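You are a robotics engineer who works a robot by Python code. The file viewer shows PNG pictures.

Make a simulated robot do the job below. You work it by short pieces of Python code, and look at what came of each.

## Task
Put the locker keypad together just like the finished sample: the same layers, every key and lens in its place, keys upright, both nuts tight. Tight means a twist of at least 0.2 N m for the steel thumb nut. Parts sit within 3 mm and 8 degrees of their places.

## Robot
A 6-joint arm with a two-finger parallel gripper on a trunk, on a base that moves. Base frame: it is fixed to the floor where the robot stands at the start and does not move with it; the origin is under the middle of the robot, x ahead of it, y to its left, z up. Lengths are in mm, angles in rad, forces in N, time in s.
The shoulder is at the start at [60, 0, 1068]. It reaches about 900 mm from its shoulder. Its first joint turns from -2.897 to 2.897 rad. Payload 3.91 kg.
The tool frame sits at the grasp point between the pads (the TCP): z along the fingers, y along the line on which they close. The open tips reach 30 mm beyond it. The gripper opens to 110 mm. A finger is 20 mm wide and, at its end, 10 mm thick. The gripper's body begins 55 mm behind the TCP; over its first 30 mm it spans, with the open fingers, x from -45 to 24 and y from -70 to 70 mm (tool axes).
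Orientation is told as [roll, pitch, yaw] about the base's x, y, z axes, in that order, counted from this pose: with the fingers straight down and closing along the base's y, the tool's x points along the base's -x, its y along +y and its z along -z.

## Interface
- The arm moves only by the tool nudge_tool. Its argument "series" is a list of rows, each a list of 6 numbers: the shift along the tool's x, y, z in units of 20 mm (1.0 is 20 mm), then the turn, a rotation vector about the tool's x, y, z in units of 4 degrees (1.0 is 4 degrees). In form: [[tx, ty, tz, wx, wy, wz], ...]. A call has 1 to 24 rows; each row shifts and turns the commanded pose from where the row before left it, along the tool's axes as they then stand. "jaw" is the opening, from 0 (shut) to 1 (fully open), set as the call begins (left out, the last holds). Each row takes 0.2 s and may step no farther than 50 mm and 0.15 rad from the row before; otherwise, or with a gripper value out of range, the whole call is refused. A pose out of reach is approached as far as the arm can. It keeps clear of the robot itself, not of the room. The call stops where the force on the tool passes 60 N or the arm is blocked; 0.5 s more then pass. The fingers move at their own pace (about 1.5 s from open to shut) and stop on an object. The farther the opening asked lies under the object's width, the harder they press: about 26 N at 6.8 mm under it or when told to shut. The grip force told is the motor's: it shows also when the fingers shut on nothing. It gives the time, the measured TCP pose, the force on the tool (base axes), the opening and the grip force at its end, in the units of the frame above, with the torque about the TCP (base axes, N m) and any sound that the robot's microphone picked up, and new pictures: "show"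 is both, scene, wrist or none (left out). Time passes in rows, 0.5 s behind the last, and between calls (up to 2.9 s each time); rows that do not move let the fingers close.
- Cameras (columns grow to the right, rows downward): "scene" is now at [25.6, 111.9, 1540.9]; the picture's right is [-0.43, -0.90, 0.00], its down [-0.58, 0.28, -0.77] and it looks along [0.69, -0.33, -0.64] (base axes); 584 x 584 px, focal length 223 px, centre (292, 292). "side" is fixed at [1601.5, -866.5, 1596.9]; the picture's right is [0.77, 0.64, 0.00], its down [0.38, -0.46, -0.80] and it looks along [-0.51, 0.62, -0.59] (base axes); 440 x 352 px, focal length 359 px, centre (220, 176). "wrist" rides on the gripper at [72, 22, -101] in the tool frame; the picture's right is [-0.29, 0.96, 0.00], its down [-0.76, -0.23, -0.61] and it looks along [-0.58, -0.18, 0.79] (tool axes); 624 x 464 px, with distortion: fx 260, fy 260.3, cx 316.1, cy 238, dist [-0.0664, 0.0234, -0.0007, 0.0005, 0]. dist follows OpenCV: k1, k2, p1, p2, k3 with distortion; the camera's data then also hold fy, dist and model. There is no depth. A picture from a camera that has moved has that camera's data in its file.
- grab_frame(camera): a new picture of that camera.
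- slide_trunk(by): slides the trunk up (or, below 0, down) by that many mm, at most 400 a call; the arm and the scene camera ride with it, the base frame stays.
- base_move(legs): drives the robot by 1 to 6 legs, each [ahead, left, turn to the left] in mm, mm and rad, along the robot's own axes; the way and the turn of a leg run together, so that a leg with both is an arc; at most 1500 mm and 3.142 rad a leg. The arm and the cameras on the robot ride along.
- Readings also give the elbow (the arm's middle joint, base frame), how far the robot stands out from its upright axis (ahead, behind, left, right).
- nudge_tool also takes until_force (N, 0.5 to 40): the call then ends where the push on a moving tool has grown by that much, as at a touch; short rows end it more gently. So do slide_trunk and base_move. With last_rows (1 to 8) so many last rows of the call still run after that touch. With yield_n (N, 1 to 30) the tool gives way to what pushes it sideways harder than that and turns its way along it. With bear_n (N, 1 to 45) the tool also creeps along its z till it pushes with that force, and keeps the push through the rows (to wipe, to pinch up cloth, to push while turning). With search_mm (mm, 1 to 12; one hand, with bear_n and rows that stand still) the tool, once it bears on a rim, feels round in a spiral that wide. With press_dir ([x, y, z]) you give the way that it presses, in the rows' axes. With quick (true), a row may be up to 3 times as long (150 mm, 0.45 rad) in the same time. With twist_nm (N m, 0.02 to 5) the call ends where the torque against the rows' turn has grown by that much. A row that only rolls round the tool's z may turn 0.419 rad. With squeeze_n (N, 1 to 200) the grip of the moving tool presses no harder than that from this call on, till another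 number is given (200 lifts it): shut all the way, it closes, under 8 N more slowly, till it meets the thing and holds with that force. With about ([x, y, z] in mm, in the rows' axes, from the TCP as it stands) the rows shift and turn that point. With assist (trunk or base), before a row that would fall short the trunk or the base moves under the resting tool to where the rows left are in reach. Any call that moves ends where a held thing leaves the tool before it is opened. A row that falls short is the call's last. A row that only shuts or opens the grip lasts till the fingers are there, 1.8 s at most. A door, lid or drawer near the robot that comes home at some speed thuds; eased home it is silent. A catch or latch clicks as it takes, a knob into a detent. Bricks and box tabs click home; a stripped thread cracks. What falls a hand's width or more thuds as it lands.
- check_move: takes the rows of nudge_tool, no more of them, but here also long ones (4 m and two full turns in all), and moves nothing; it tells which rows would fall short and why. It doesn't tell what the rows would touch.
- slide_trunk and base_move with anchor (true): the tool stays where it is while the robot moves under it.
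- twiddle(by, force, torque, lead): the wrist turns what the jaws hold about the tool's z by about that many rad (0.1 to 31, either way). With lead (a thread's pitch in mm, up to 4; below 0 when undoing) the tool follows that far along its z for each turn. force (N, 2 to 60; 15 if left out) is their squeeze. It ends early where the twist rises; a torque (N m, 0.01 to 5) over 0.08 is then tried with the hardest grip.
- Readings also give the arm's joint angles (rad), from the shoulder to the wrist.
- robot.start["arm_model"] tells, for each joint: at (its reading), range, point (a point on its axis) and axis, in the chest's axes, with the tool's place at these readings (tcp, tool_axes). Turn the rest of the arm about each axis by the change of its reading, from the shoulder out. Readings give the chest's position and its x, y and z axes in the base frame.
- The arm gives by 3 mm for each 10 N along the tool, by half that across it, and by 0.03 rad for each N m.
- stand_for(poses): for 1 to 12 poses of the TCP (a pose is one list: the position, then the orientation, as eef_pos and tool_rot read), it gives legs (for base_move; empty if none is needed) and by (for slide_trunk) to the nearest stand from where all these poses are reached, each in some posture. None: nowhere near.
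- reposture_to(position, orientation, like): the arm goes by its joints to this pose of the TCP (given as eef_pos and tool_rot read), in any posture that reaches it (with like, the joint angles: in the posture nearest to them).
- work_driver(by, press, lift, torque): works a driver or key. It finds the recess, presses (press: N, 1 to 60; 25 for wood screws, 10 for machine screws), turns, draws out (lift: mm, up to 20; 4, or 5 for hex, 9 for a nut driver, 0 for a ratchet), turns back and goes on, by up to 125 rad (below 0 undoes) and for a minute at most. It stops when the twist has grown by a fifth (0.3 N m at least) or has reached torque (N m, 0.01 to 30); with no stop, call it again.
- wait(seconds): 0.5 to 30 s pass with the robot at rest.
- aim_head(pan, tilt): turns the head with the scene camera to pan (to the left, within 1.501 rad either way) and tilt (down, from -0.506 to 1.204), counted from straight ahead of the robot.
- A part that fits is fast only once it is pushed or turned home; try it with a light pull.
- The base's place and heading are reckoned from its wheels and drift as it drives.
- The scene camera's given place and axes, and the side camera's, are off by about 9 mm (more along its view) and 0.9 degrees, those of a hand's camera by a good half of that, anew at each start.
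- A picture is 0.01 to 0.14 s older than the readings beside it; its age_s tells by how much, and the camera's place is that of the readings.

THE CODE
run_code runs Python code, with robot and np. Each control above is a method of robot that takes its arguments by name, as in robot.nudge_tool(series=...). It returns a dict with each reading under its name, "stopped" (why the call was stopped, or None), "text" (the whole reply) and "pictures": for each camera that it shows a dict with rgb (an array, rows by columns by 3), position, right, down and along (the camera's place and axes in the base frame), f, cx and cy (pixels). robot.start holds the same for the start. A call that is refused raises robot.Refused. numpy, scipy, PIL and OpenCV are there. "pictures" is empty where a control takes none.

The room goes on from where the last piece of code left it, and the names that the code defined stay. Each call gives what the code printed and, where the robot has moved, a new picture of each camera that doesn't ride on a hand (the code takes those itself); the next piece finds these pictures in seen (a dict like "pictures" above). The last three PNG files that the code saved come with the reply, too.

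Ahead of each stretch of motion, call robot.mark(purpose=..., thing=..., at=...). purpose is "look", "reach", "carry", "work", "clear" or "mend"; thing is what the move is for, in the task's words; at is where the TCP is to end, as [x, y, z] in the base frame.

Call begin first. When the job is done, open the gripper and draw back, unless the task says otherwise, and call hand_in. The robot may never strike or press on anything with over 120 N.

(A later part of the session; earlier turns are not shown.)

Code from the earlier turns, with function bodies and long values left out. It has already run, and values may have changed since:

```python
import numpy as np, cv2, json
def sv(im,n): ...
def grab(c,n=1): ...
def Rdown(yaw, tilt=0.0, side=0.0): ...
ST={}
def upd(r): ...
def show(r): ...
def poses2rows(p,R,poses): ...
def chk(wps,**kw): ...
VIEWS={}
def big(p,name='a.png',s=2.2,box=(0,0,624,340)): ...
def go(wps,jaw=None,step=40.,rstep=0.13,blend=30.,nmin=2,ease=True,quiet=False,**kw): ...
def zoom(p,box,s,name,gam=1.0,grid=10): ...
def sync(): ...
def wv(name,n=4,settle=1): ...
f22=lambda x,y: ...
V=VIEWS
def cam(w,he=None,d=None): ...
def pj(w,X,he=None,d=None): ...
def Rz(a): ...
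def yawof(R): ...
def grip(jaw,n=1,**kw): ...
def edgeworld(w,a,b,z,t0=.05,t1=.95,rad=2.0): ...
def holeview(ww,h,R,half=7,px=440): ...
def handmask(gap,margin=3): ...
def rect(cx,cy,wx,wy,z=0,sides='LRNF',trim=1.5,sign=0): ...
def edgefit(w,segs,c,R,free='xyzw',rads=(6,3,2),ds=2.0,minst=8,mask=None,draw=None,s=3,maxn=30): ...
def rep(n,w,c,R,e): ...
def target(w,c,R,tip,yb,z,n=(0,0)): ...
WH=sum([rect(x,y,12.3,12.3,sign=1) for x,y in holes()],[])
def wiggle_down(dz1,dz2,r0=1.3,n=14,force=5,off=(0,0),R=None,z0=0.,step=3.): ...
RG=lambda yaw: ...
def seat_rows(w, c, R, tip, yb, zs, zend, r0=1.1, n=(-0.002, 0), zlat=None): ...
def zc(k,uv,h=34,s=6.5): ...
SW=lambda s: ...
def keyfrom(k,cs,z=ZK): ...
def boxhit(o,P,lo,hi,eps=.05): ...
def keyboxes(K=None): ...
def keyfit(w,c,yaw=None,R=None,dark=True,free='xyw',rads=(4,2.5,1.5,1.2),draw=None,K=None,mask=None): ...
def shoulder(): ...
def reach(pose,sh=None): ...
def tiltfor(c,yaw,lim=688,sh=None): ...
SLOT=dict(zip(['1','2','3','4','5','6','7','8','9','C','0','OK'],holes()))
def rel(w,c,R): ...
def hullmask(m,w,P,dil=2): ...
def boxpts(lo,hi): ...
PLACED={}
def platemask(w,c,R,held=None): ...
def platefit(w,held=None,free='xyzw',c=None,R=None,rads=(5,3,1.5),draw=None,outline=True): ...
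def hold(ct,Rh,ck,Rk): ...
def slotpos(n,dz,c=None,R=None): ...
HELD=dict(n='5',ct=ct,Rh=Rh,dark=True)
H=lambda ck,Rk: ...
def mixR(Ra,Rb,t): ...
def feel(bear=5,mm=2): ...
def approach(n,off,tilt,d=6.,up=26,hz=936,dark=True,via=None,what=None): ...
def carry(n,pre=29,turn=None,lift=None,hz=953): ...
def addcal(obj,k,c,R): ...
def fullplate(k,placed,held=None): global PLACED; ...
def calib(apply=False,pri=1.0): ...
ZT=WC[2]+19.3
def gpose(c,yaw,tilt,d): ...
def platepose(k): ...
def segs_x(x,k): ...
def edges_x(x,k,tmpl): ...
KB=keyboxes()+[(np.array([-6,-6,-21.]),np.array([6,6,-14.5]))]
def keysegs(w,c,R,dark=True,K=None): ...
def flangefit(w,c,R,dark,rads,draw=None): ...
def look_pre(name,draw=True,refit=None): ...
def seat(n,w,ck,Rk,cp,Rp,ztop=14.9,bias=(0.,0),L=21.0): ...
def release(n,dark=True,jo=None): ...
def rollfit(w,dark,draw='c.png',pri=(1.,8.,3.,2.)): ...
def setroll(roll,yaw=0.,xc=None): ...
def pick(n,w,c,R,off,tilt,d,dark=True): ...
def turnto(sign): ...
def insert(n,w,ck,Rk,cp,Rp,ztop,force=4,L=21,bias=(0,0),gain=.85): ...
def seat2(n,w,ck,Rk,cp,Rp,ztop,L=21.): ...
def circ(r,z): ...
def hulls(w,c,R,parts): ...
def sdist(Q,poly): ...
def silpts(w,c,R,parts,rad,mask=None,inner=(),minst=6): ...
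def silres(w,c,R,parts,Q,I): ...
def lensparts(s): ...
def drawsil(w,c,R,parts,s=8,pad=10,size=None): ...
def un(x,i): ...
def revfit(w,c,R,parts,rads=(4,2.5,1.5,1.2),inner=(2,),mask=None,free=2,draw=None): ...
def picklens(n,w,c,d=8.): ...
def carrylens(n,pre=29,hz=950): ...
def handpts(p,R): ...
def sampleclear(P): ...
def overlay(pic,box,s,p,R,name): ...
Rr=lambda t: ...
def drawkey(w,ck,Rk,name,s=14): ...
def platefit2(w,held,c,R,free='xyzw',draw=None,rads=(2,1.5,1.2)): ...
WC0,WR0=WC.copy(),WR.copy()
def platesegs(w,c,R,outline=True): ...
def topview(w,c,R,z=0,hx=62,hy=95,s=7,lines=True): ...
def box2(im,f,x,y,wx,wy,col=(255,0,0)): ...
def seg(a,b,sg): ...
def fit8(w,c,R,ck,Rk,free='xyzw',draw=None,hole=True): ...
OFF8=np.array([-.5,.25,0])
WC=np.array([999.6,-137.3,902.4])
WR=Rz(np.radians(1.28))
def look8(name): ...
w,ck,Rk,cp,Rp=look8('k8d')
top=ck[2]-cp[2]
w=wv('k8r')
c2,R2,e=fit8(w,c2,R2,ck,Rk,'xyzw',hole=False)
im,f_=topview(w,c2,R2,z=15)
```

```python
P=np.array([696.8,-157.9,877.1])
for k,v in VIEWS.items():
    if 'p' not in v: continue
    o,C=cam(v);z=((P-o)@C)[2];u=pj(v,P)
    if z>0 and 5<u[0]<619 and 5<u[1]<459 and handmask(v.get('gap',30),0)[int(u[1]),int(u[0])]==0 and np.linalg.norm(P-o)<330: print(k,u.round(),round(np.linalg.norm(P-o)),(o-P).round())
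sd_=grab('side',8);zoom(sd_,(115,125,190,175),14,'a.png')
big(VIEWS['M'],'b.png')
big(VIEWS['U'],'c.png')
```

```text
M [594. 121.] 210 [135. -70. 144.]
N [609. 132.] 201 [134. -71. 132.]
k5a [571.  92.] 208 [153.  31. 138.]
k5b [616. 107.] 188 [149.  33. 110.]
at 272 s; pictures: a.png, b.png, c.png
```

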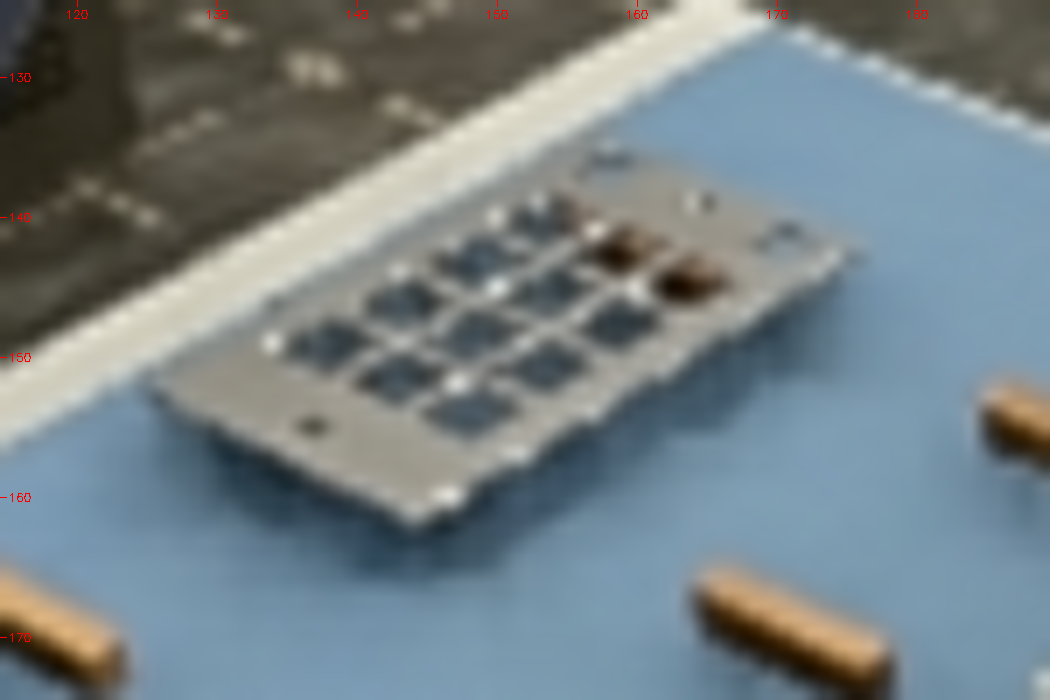

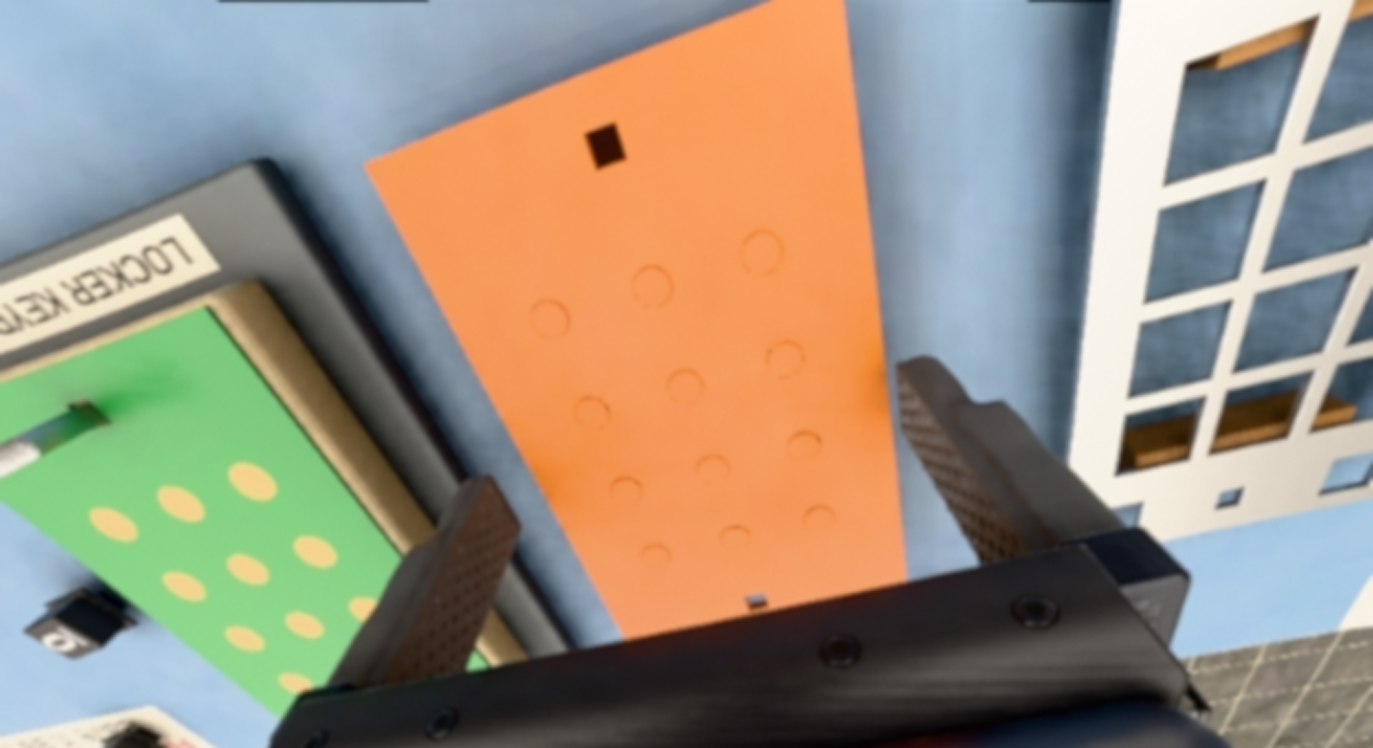

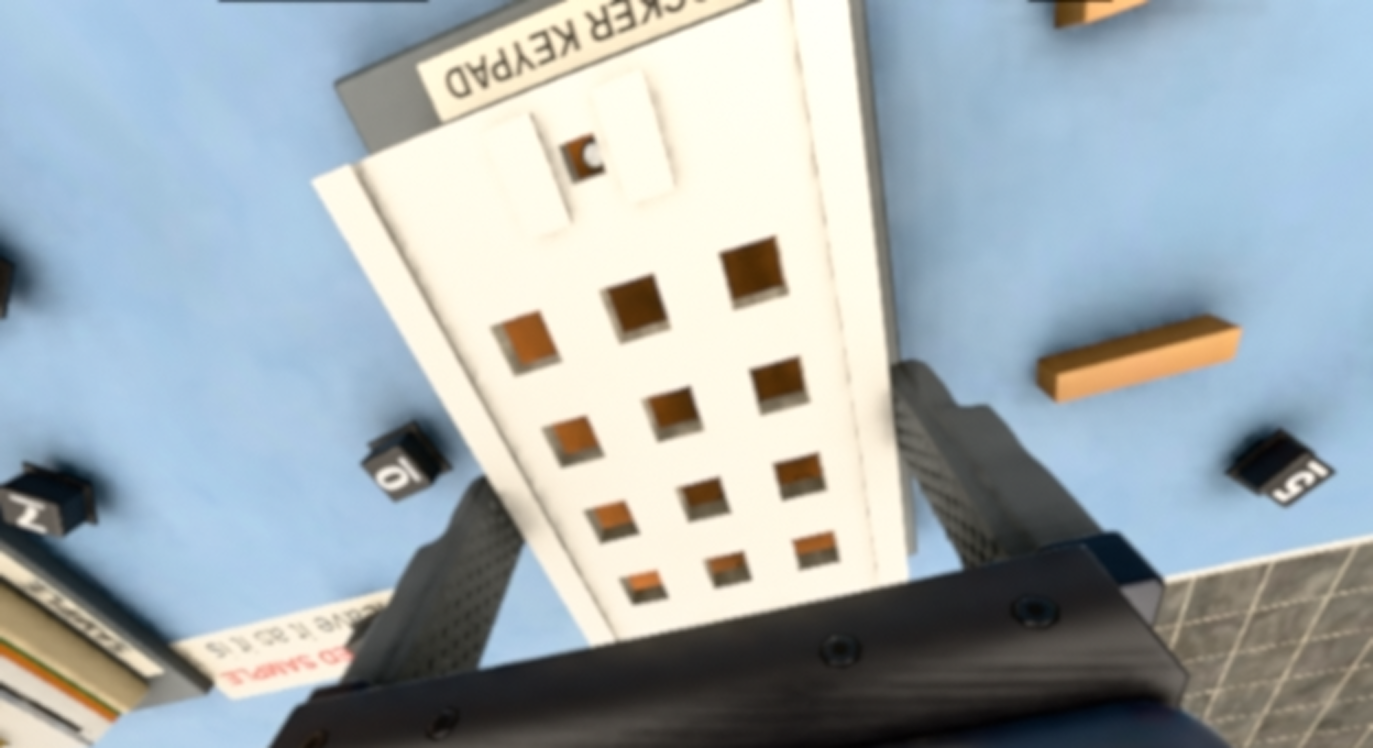

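```python
SC=np.array([696.8,-157.9,877.1])+[-2.5,-1,0];YS=np.radians(91.55)
robot.mark(purpose='reach',thing='steel face plate',at=(SC+[0,0,27.3]).tolist())
sync();wps=[(ST['p']+[0,0,26],ST['R']),(np.r_[SC[:2]+[45,3],962],Rdown(np.radians(85))),(SC+[0,0,50],Rdown(YS))]
chk(wps,blend=22)
go(wps,jaw=1.0,blend=22)
w=wv('Sa');big(w)
for fr in('xyzw','xyzwt'):
    c,R,e=edgefit(w,SW(22),SC,Rz(YS-np.pi/2),fr,rads=(6,3,2,1.5),draw='b.png');rep(fr,w,c,R,e)
im,f_=topview(w,c,R);box2(im,f_,0,0,104,168)
for y in(-71,71): box2(im,f_,0,y,7,7)
sv(im,'c.png')
```

```text
15 every row is in reach
t 275.7 p [691.9, -156.9, 929.9] rot [0.006, -0.002, 1.593] F [0.3, 0.2, 0.6] T [0.0, -0.01, 0.0] gap 110.1 gf 0.1 q [-0.454, 1.213, 0.0, 0.534, 0.005, 1.389, 0.457] chest [998.3, -799.8, 1068.3] stop None
   >> joints allow a turn about the tool's z of: [2.443, -3.316]
   err [-2.4  2.   2.8] [ 0.11  0.35 -0.28]
xyzw [ 695.03 -159.15  877.6 ] yaw 91.49 n [0.0, 0.0] (0.11, 432, 1.0) in tool [ 2.05 -2.14 51.53]
xyzwt [ 695.04 -159.14  877.58] yaw 91.52 n [0.0022, -0.0016] (0.11, 432, 1.0) in tool [ 2.04 -2.15 51.55]
at 276 s; pictures: scene, side, a.png, b.png, c.png
```

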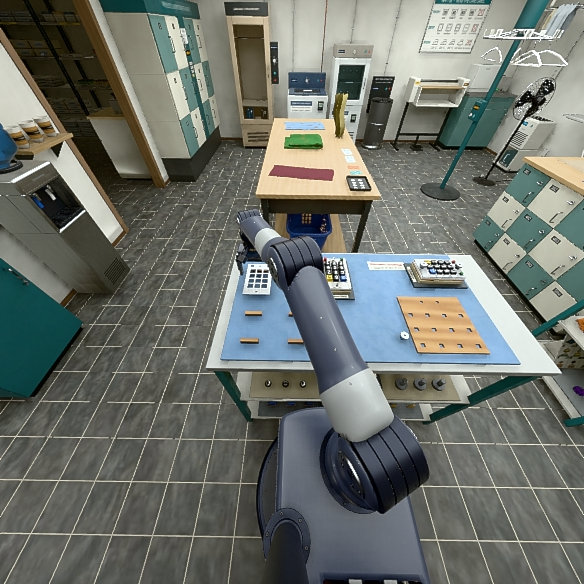

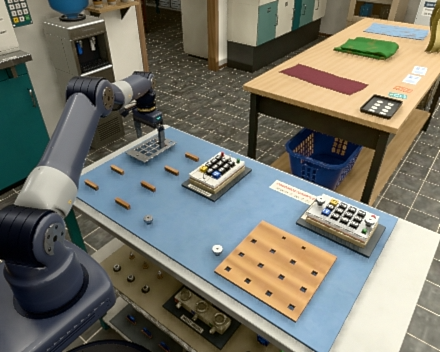

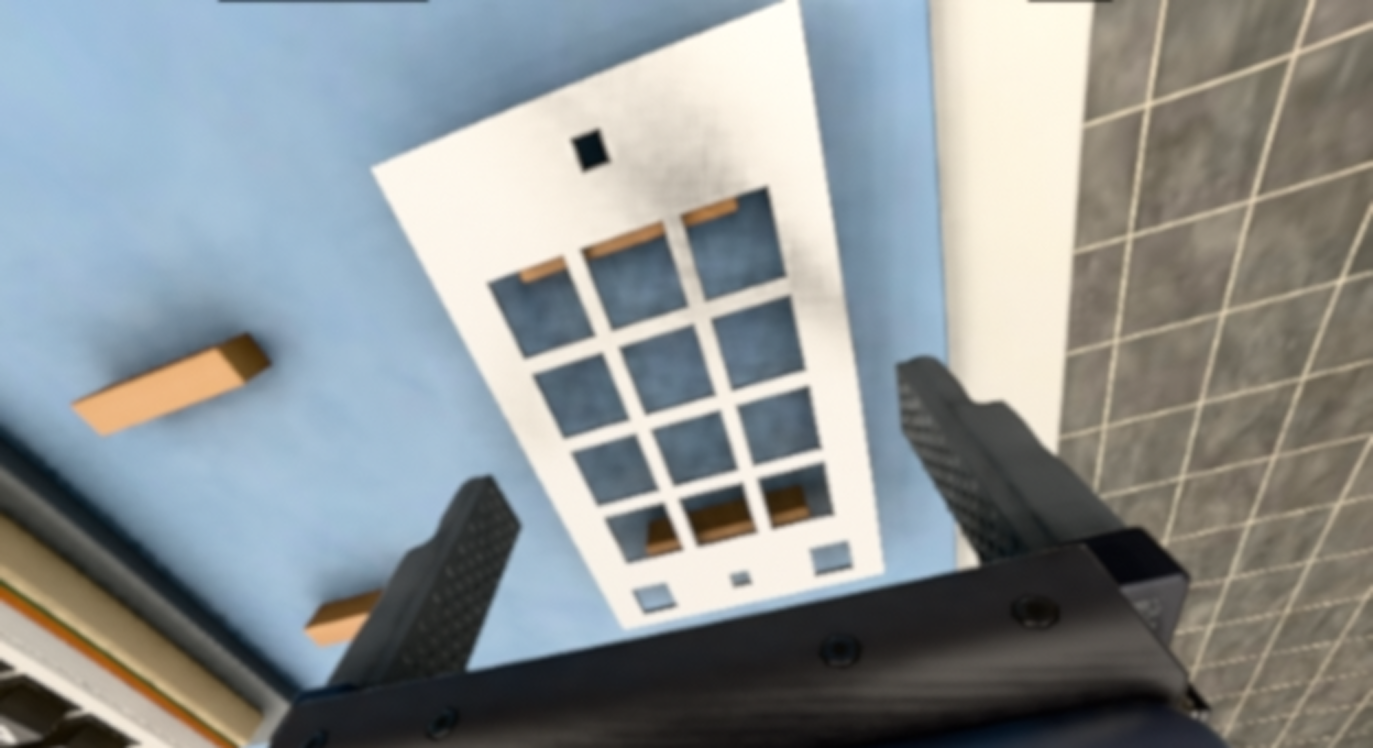

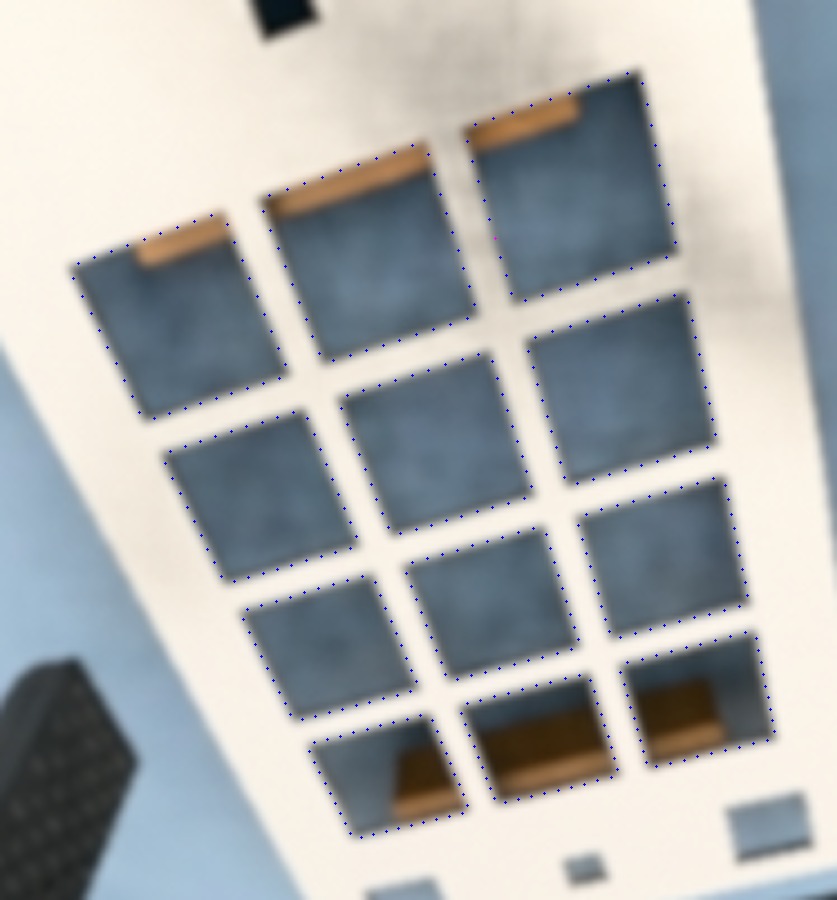

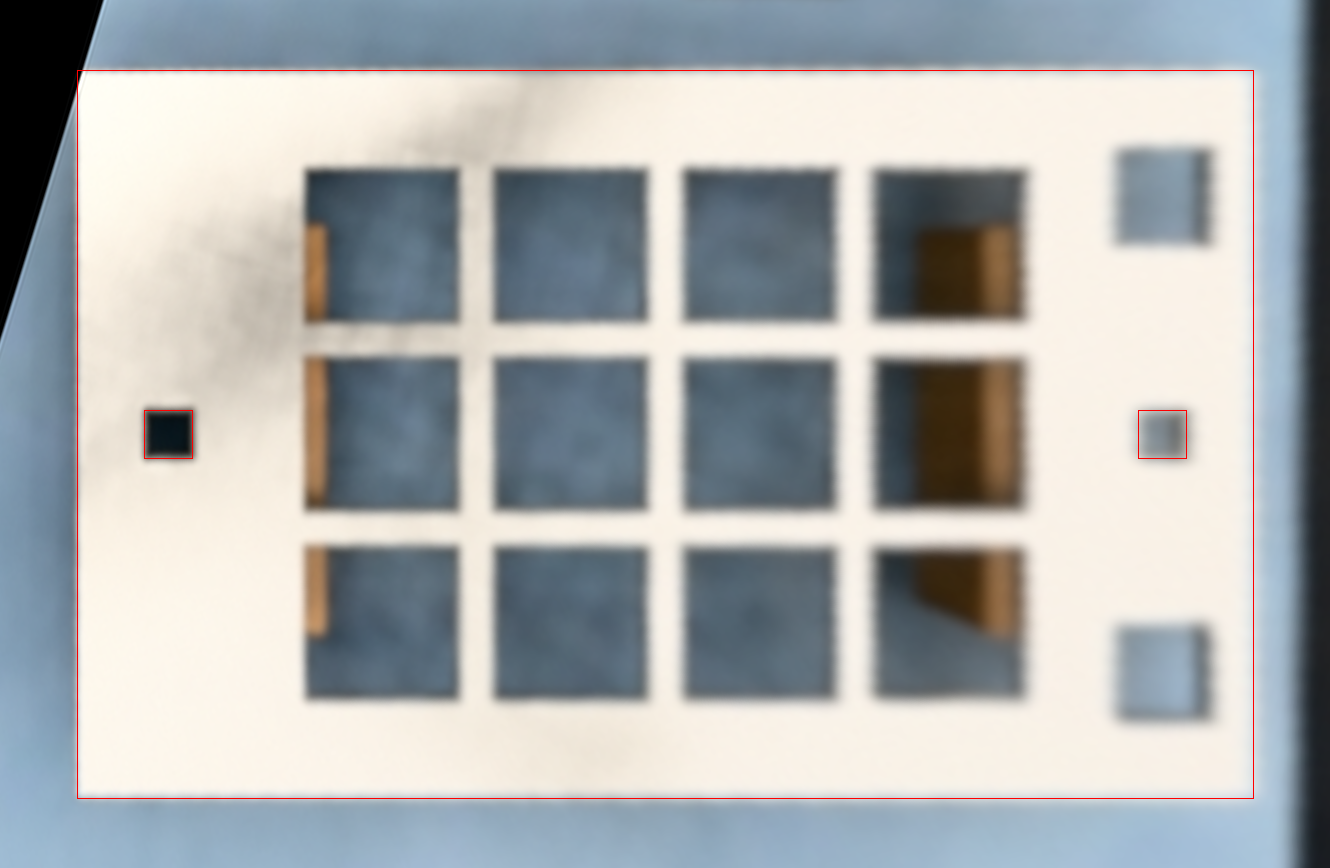

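```python
c,R,e=edgefit(w,SW(22),c,Rz(YS-np.pi/2),'xyzw',rads=(2,1.5))
Rg=Rdown(yawof(R));g=c+[0,-1,0]
r=go([(g+[0,0,38],Rg),(g+[0,0,27.0],Rg)],step=8,blend=0,until_force=6)
w=wv('Sb');c,R,e=edgefit(w,SW(22),c,R,'xyzwt',rads=(4,2,1.5));rep('steel',w,c,R,e);big(w)
```

```text
t 277.2 p [693.6, -159.0, 903.3] rot [-0.005, 0.001, 1.595] F [0.3, 0.9, 0.0] T [-0.03, 0.01, 0.03] gap 110.1 gf 0.0 q [-0.456, 1.234, 0.0, 0.567, -0.003, 1.34, 0.461] chest [998.2, -799.7, 1068.3] stop None
   >> joints allow a turn about the tool's z of: [2.443, -3.316]
   err [-1.43  1.15 -1.3 ] [-0.05 -0.29 -0.1 ]
steel [ 693.8  -158.68  877.07] yaw 91.47 n [0.0017, -0.0] (0.13, 432, 1.0) in tool [-0.67  0.24 27.82]
at 277 s; pictures: scene, side, a.png
```

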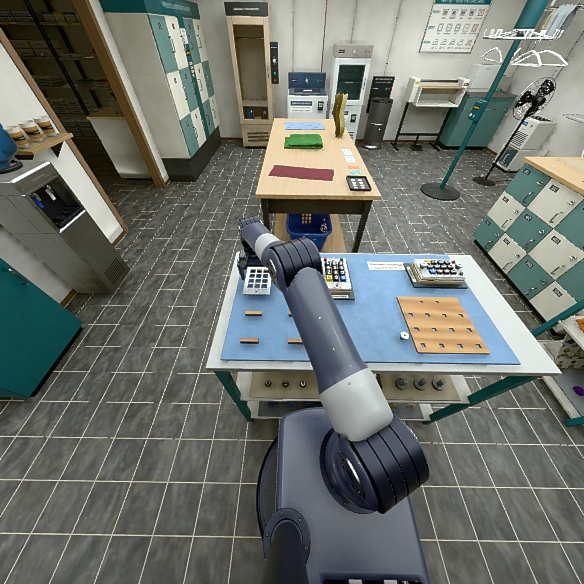

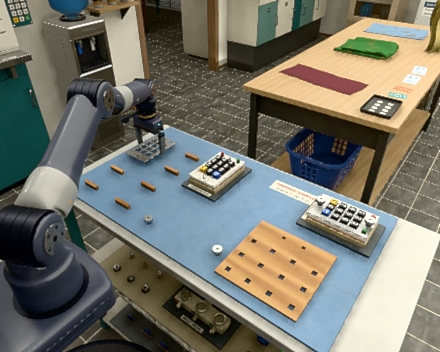

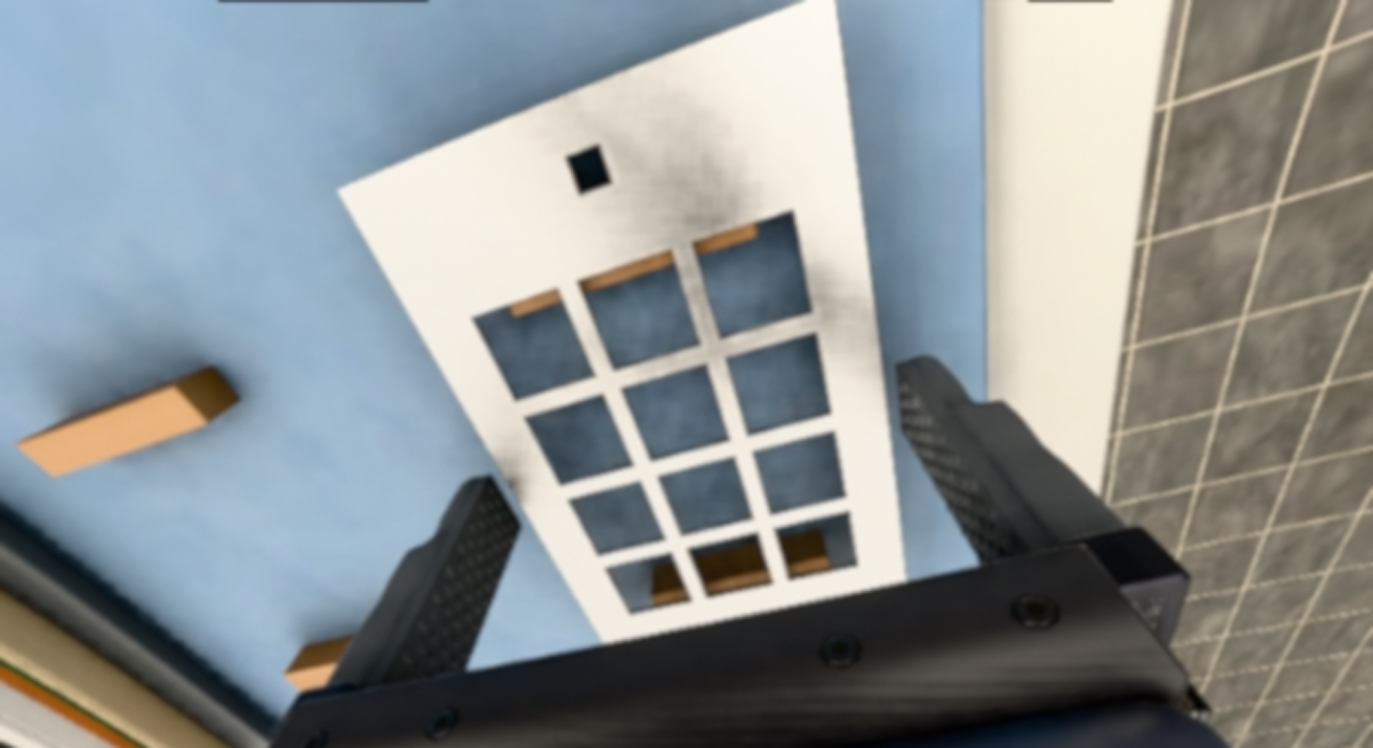

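```python
upd(robot.nudge_tool(series=[[0,0,1.3/20,0,0,0]]))
r=grip(0.84);w=wv('Sc')
c,R,e=edgefit(w,SW(22),w['p']+w['R']@[-.7,.1,26.6],R,'xyzwt',rads=(3,2,1.5));rep('steel',w,c,R,e);big(w)
ct,Rh=rel(w,c,R);print(Rh.round(4).tolist())
```

```text
t 278.2 p [694.5, -159.3, 904.0] rot [-0.005, 0.002, 1.595] F [0.0, 0.5, -0.1] T [0.02, 0.0, -0.01] gap 103.2 gf 26.0 q [-0.456, 1.237, 0.0, 0.564, -0.003, 1.342, 0.461] chest [998.3, -799.7, 1068.3] stop None
   >> mean force: [0.03, 0.12, 0.39]
   >> joints allow a turn about the tool's z of: [2.443, -3.316]
steel [ 695.75 -159.4   877.91] yaw 91.36 n [0.0008, 0.001] (0.14, 432, 1.0) in tool [ 0.19 -0.04 26.06]
[[-0.0028, -1.0, 0.0011], [-1.0, 0.0028, -0.0064], [0.0064, -0.0011, -1.0]]
at 278 s; pictures: scene, side, a.png
```

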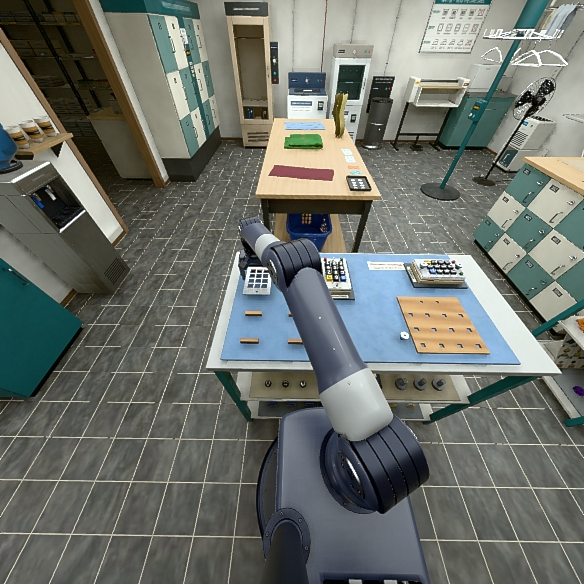

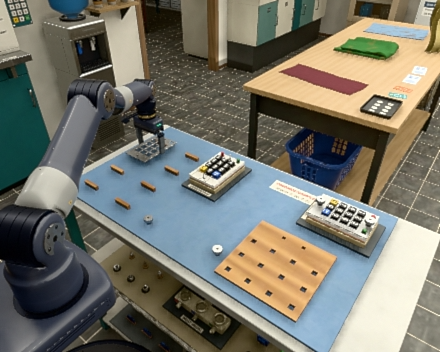

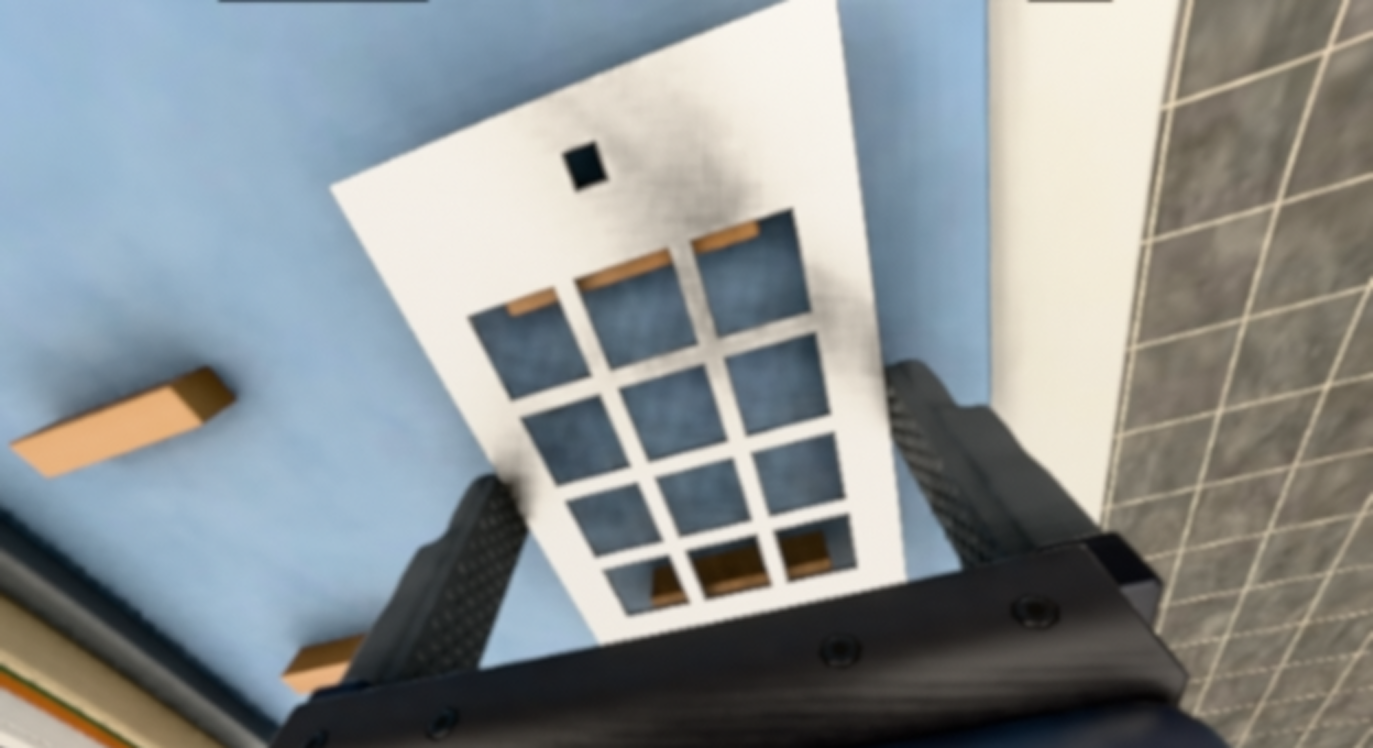

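```python
WC=np.array([1000.0,-137.7,902.3]);WR=Rz(np.radians(1.38))
HS=lambda c_,R_=None:hold(ct,Rh,np.array(c_,float),WR if R_ is None else R_)
robot.mark(purpose='carry',thing='steel face plate',at=HS([*WC[:2],907.3])[0].tolist())
wps=[HS(c+[4,0,50],R),HS([850,-147,943]),HS([*WC[:2]-[8,0],943]),HS([*WC[:2],930])]
chk(wps,blend=25);go(wps,blend=25)
w=wv('Sd');big(w)
c,R,e=edgefit(w,rect(0,0,104,168,sides='LR',sign=-1)+rect(0,-71,6.9,6.9,sign=1)+SW(22),w['p']+w['R']@ct,w['R']@Rh,'xyzwt',rads=(2,1.5),draw='b.png');rep('held',w,c,R,e);sv(holeview(w,c+R@[0,-71,0],R),'c.png')
```

```text
10 every row is in reach
t 281.3 p [997.2, -137.6, 952.9] rot [-0.005, 0.002, 1.595] F [-0.5, -0.6, 0.2] T [-0.01, -0.04, 0.02] gap 103.2 gf 25.8 q [0.024, 1.002, 0.0, 0.874, -0.005, 1.264, -0.019] chest [998.1, -799.5, 1068.7] stop None
   >> joints allow a turn about the tool's z of: [2.967, -2.967]
   err [-2.58 -0.11 -3.16] [-0.06  0.08  0.16]
held [ 997.66 -137.53  926.74] yaw 91.34 n [-0.0032, -0.0014] (0.23, 476, 0.94) in tool [ 0.22 -0.02 26.14]
at 281 s; pictures: scene, side, a.png, b.png, c.png
```

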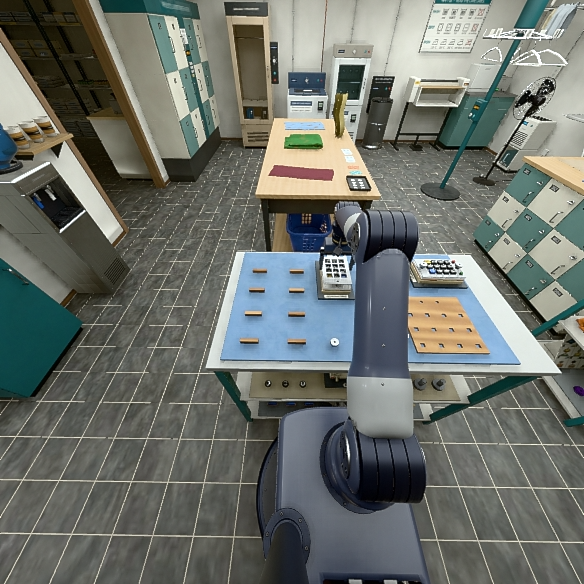

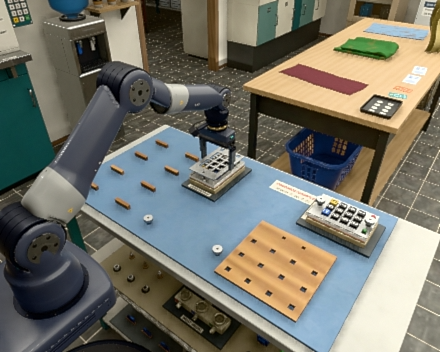

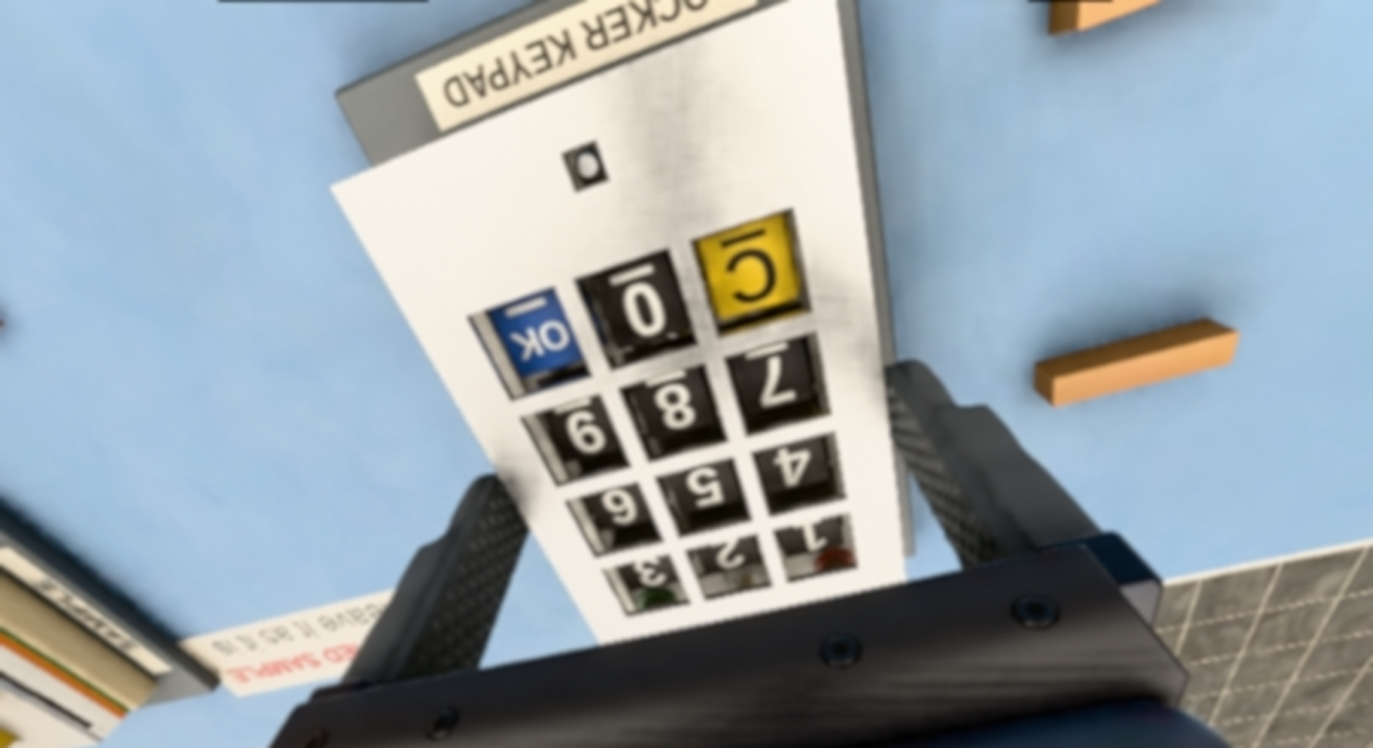

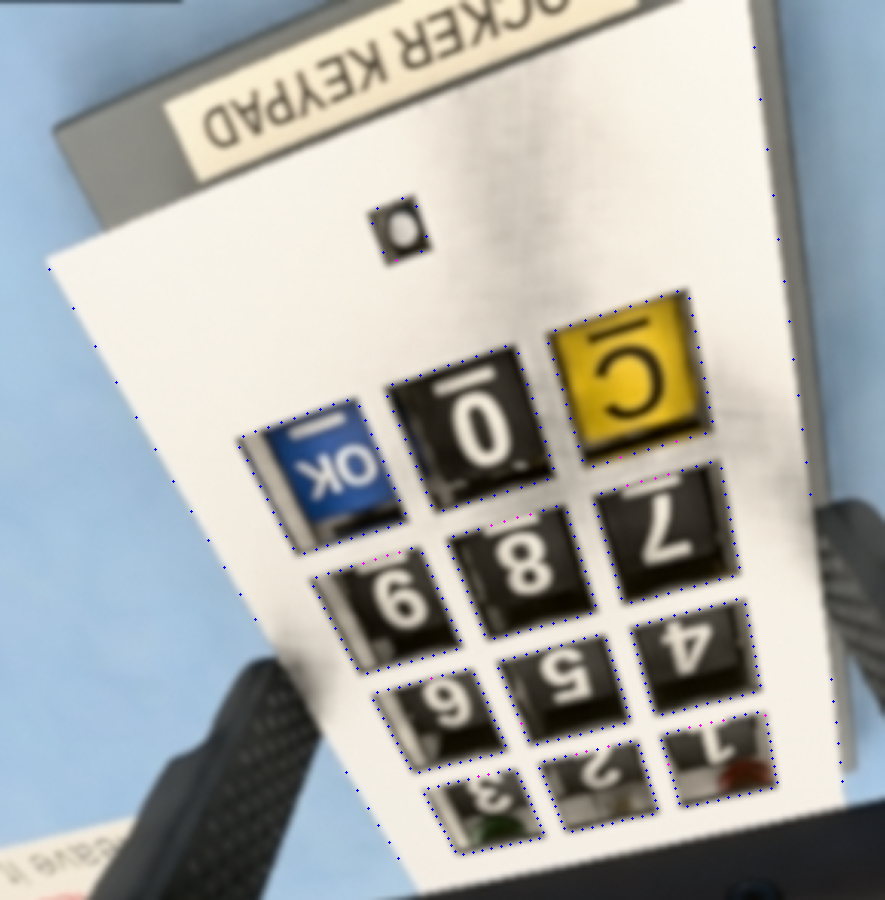

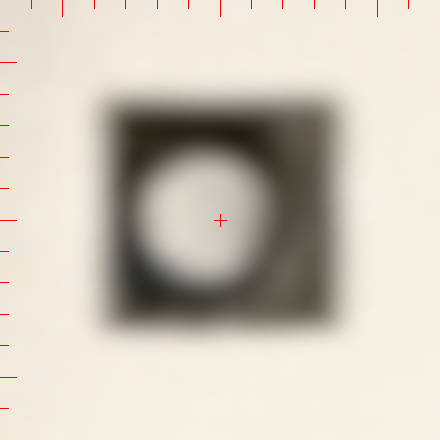

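```python
def pedfit(w,c,R,sides,draw=None,free='xyw',rads=(4,2.5,1.5)):
    s=[]
    if 'L' in sides: s+=[seg((-70,-40,0),(-70,-100,0),1),seg((-70,90,0),(-70,55,0),1)]
    if 'l' in sides: s+=[seg((-70,100,0),(-70,-100,0),1)]
    if 'N' in sides: s+=[seg((-66,-108,0),(66,-108,0),1)]
    if 'R' in sides: s+=[seg((70,-104,0),(70,-80,0),1)]
    return edgefit(w,s,c,R,free,rads=rads,draw=draw)
for k,pts in (('Sd',None),('U',None),('Wp',None)):
    v=V[k];
    a,b,yl=edgeworld(v,pj(v,WC*[1,1,0]+WR@[-69,-100,863]+(0 if k=='Sd' else np.array([2.4,1,0]))),pj(v,WC*[1,1,0]+WR@[-69,-30,863]+(0 if k=='Sd' else np.array([2.4,1,0]))),863,rad=4)
    print(k,a,b,yl)
print(edgeworld(w,f22(337,92),f22(540,2),863,rad=1.5),edgeworld(w,f22(860,5),f22(889,300),863,rad=1.2),edgeworld(w,f22(860,5),f22(914,550),863,rad=1.2))
v=V['U'];print(edgeworld(v,f22(338,81),f22(500,5),863,rad=1.5),edgeworld(v,f22(863,10),f22(888,290),863,rad=1.2))
cU,RU,e=edgefit(v,WH,v['p']+v['R']@[0,0,25],Rz(np.radians(1.4)),'xyzwt',rads=(4,2,1.5));rep('U',v,cU,RU,e)
v=V['Wp'];cW,RW,e=edgefit(v,WH,WC0,Rz(np.radians(1.4)),'xyzwt',rads=(4,2,1.5));rep('Wp',v,cW,RW,e)
for k in('k8c','k8r'):
    v=V[k];c2,R2,e=fit8(v,WC,WR,ck,Rk,'xyw',hole=False)
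    a,b,yl=edgeworld(v,pj(v,c2*[1,1,0]+R2@[-69,-95,863]),pj(v,c2*[1,1,0]+R2@[-69,95,863]),863,rad=4);print(k,'plate %.2f'%np.degrees(yawof(R2)),'ped',yl,(a-c2)@R2,(b-c2)@R2)
```

```text
Sd [ 934.75 -239.6   863.  ] [ 933.75 -169.72  863.  ] 90.82
U [ 937.13 -238.61  863.  ] [ 936.43 -168.8   863.  ] 90.57
Wp [ 932.92 -237.62  863.  ] [ 932.51 -167.97  863.  ] 90.33
(array([1071.93, -243.7 ,  863.  ]), array([1009.03, -245.26,  863.  ]), -178.58) (array([ 929.21, -221.4 ,  863.  ]), array([ 927.3 , -142.85,  863.  ]), 91.39) (array([ 929.22, -221.4 ,  863.  ]), array([924.51, -29.45, 863.  ]), 91.4)
(array([1075.24, -244.99,  863.  ]), array([1024.67, -246.09,  863.  ]), -178.75) (array([ 934.15, -220.12,  863.  ]), array([ 932.82, -145.93,  863.  ]), 91.02)
U [1003.51 -138.45  929.  ] yaw 91.14 n [0.0074, 0.0089] (0.1, 192, 0.97) in tool [ 1.55  0.04 23.74]
Wp [1002.8  -137.49  902.26] yaw 91.34 n [0.0001, 0.0012] (0.1, 192, 1.0) in tool [ 1.79 -0.44 23.19]
k8c plate 91.32 ped 90.53 [-70.77 -94.6  -39.3 ] [-68.14  95.34 -39.3 ]
k8r plate 91.70 ped 90.78 [-70.94 -94.49 -39.3 ] [-67.9   95.47 -39.3 ]
at 281 s; pictures: none, as the robot has not moved
```

```python
tip=np.array([999.95,-208.2,ZT]);T=lambda z:target(w,c,R,tip,np.radians(91.40),z,(0,0))
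zs=[925.8,924,921,918,915,912.5,910.8,909.5,908.3,907.2,906.2]
r=upd(robot.nudge_tool(series=poses2rows(w['p'],w['R'],[T(z) for z in zs]),until_force=5));show(r)
w=wv('Se');big(w)
SM=rect(0,0,104,168,sides='LR',sign=-1)+rect(0,-71,7.1,7.1,sign=1)
c,R,e=edgefit(w,SM+SW(22),w['p']+w['R']@ct,w['R']@Rh,'xyzwt',rads=(2,1.5),draw='b.png');rep('held',w,c,R,e);sv(holeview(w,c+R@[0,-71,0],R),'c.png')
```

```text
t 283.8 p [998.4, -134.9, 935.0] rot [-0.001, 0.002, 1.598] F [-1.2, -3.8, 2.2] T [0.0, -0.17, -0.11] gap 103.2 gf 26.0 q [0.028, 1.03, 0.0, 0.88, 0.0, 1.234, -0.028] chest [998.0, -800.0, 1068.7] stop None
   >> joints allow a turn about the tool's z of: [2.967, -2.967]
held [ 998.61 -136.52  909.45] yaw 91.70 n [0.0035, -0.0036] (0.22, 422, 0.68) in tool [ 0.13 -0.03 25.93]
at 284 s; pictures: scene, side, a.png, b.png, c.png
```

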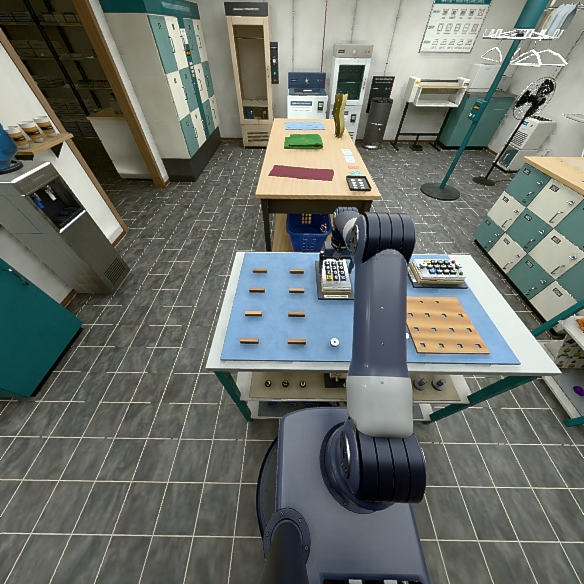

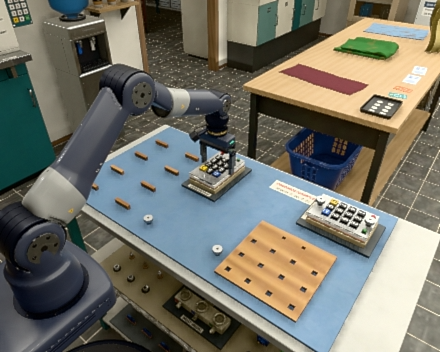

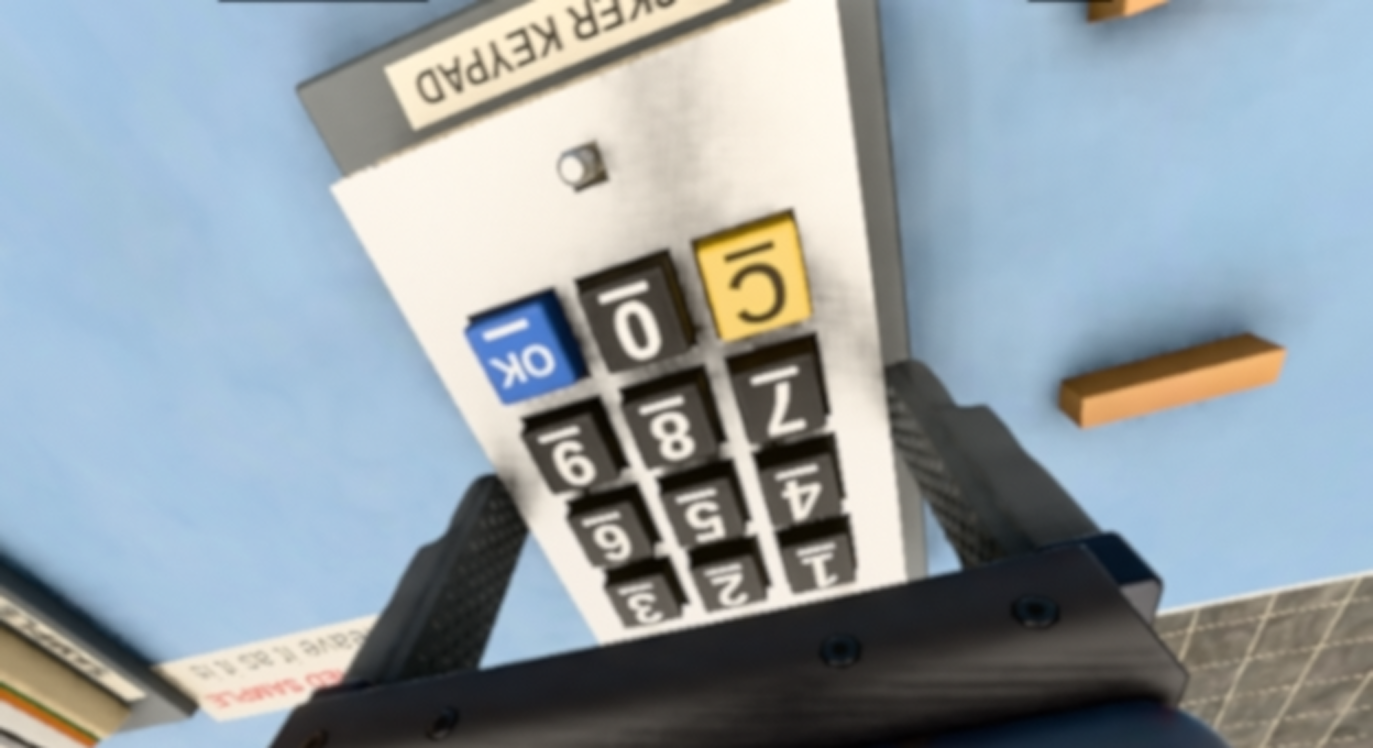

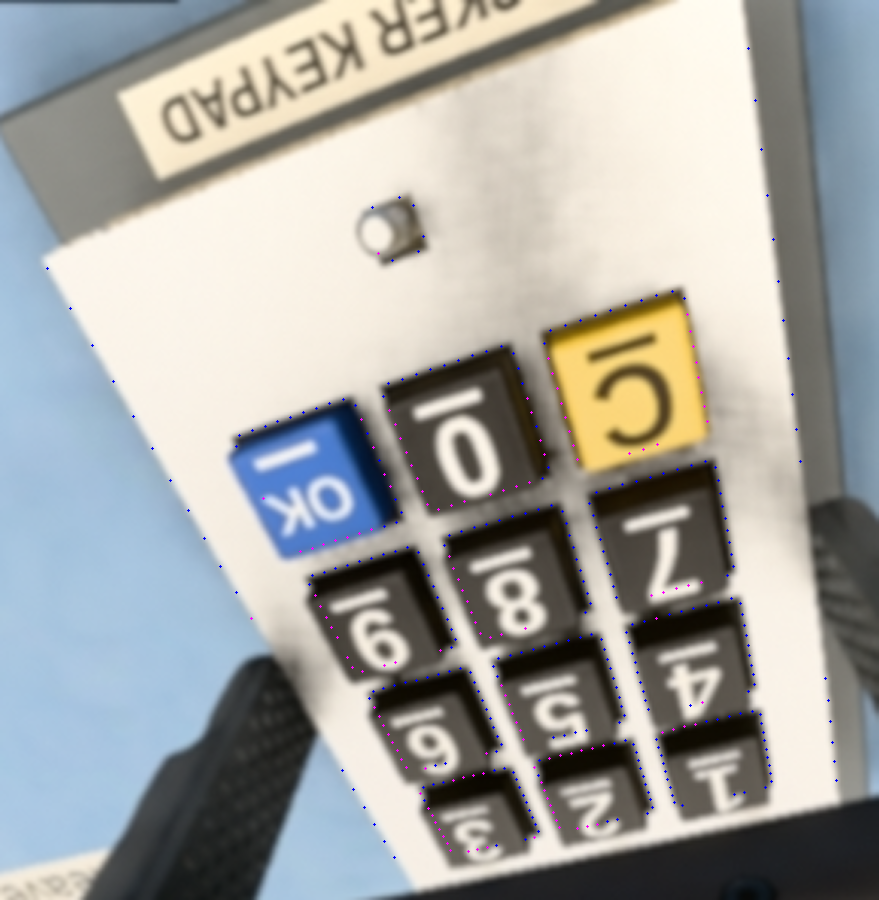

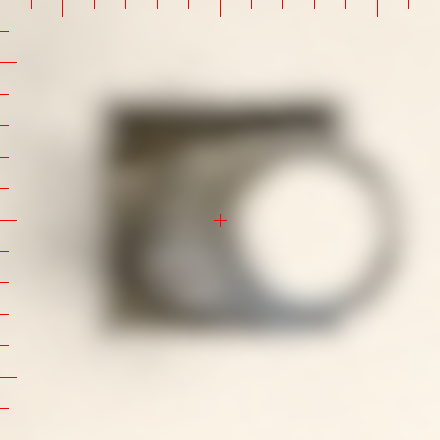

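```python
PW,PN=71.1,-108.0
def pedfit(w,c,R,free='xyzw',rads=(5,3,1.5,1.2),draw=None,s=None):
    s=s or [seg((-PW,20,0),(-PW,-104,0),1),seg((-PW,100,0),(-PW,65,0),1),seg((-66,PN,0),(68,PN,0),1),seg((PW,PN+3,0),(PW,-82,0),1),seg((PW,PN+3,0),(PW,-82,0),1)]
    return edgefit(w,s,c,R,free,rads=rads,draw=draw)
for k,c0 in(('Wp',WC0),('V',WC0),('Sd',WC),('Se',WC)):
    v=V[k];cp_,Rp_,e=pedfit(v,np.r_[c0[:2],863],WR,draw='b.png');rep(k,v,cp_,Rp_,e)
    if k in('Wp','V'): cc,RR,e=edgefit(v,WH,WC0,Rz(np.radians(1.4)),'xyzw',rads=(4,2,1.5))
    else: cc,RR=v['p']+v['R']@ct,v['R']@Rh
    print('   plate rel. slab',(cc-cp_)@Rp_,'yaw %.2f'%np.degrees(yawof(RR)-yawof(Rp_)))
```

```text
Wp [1003.54 -137.26  866.5 ] yaw 91.27 n [0.0, 0.0] (0.07, 56, 1.0) in tool [ 1.87 -1.08 58.95]
   plate rel. slab [-0.75 -0.19 35.71] yaw 0.08
V [1003.25 -136.54  867.07] yaw 91.45 n [0.0, 0.0] (0.08, 49, 1.0) in tool [ 1.76 -0.43 60.1 ]
   plate rel. slab [-0.56 -0.08 36.37] yaw 0.00
Sd [ 998.78 -137.11  865.55] yaw 91.46 n [0.0, 0.0] (0.1, 58, 1.0) in tool [-0.3  -0.78 87.34]
   plate rel. slab [-1.11 -0.36 61.27] yaw -0.08
Se [ 999.09 -137.05  866.25] yaw 91.77 n [0.0, 0.0] (0.09, 54, 0.96) in tool [ 0.49 -0.51 69.14]
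   plate rel. slab [-0.45  0.49 43.07] yaw -0.02
at 284 s; pictures: b.png
```

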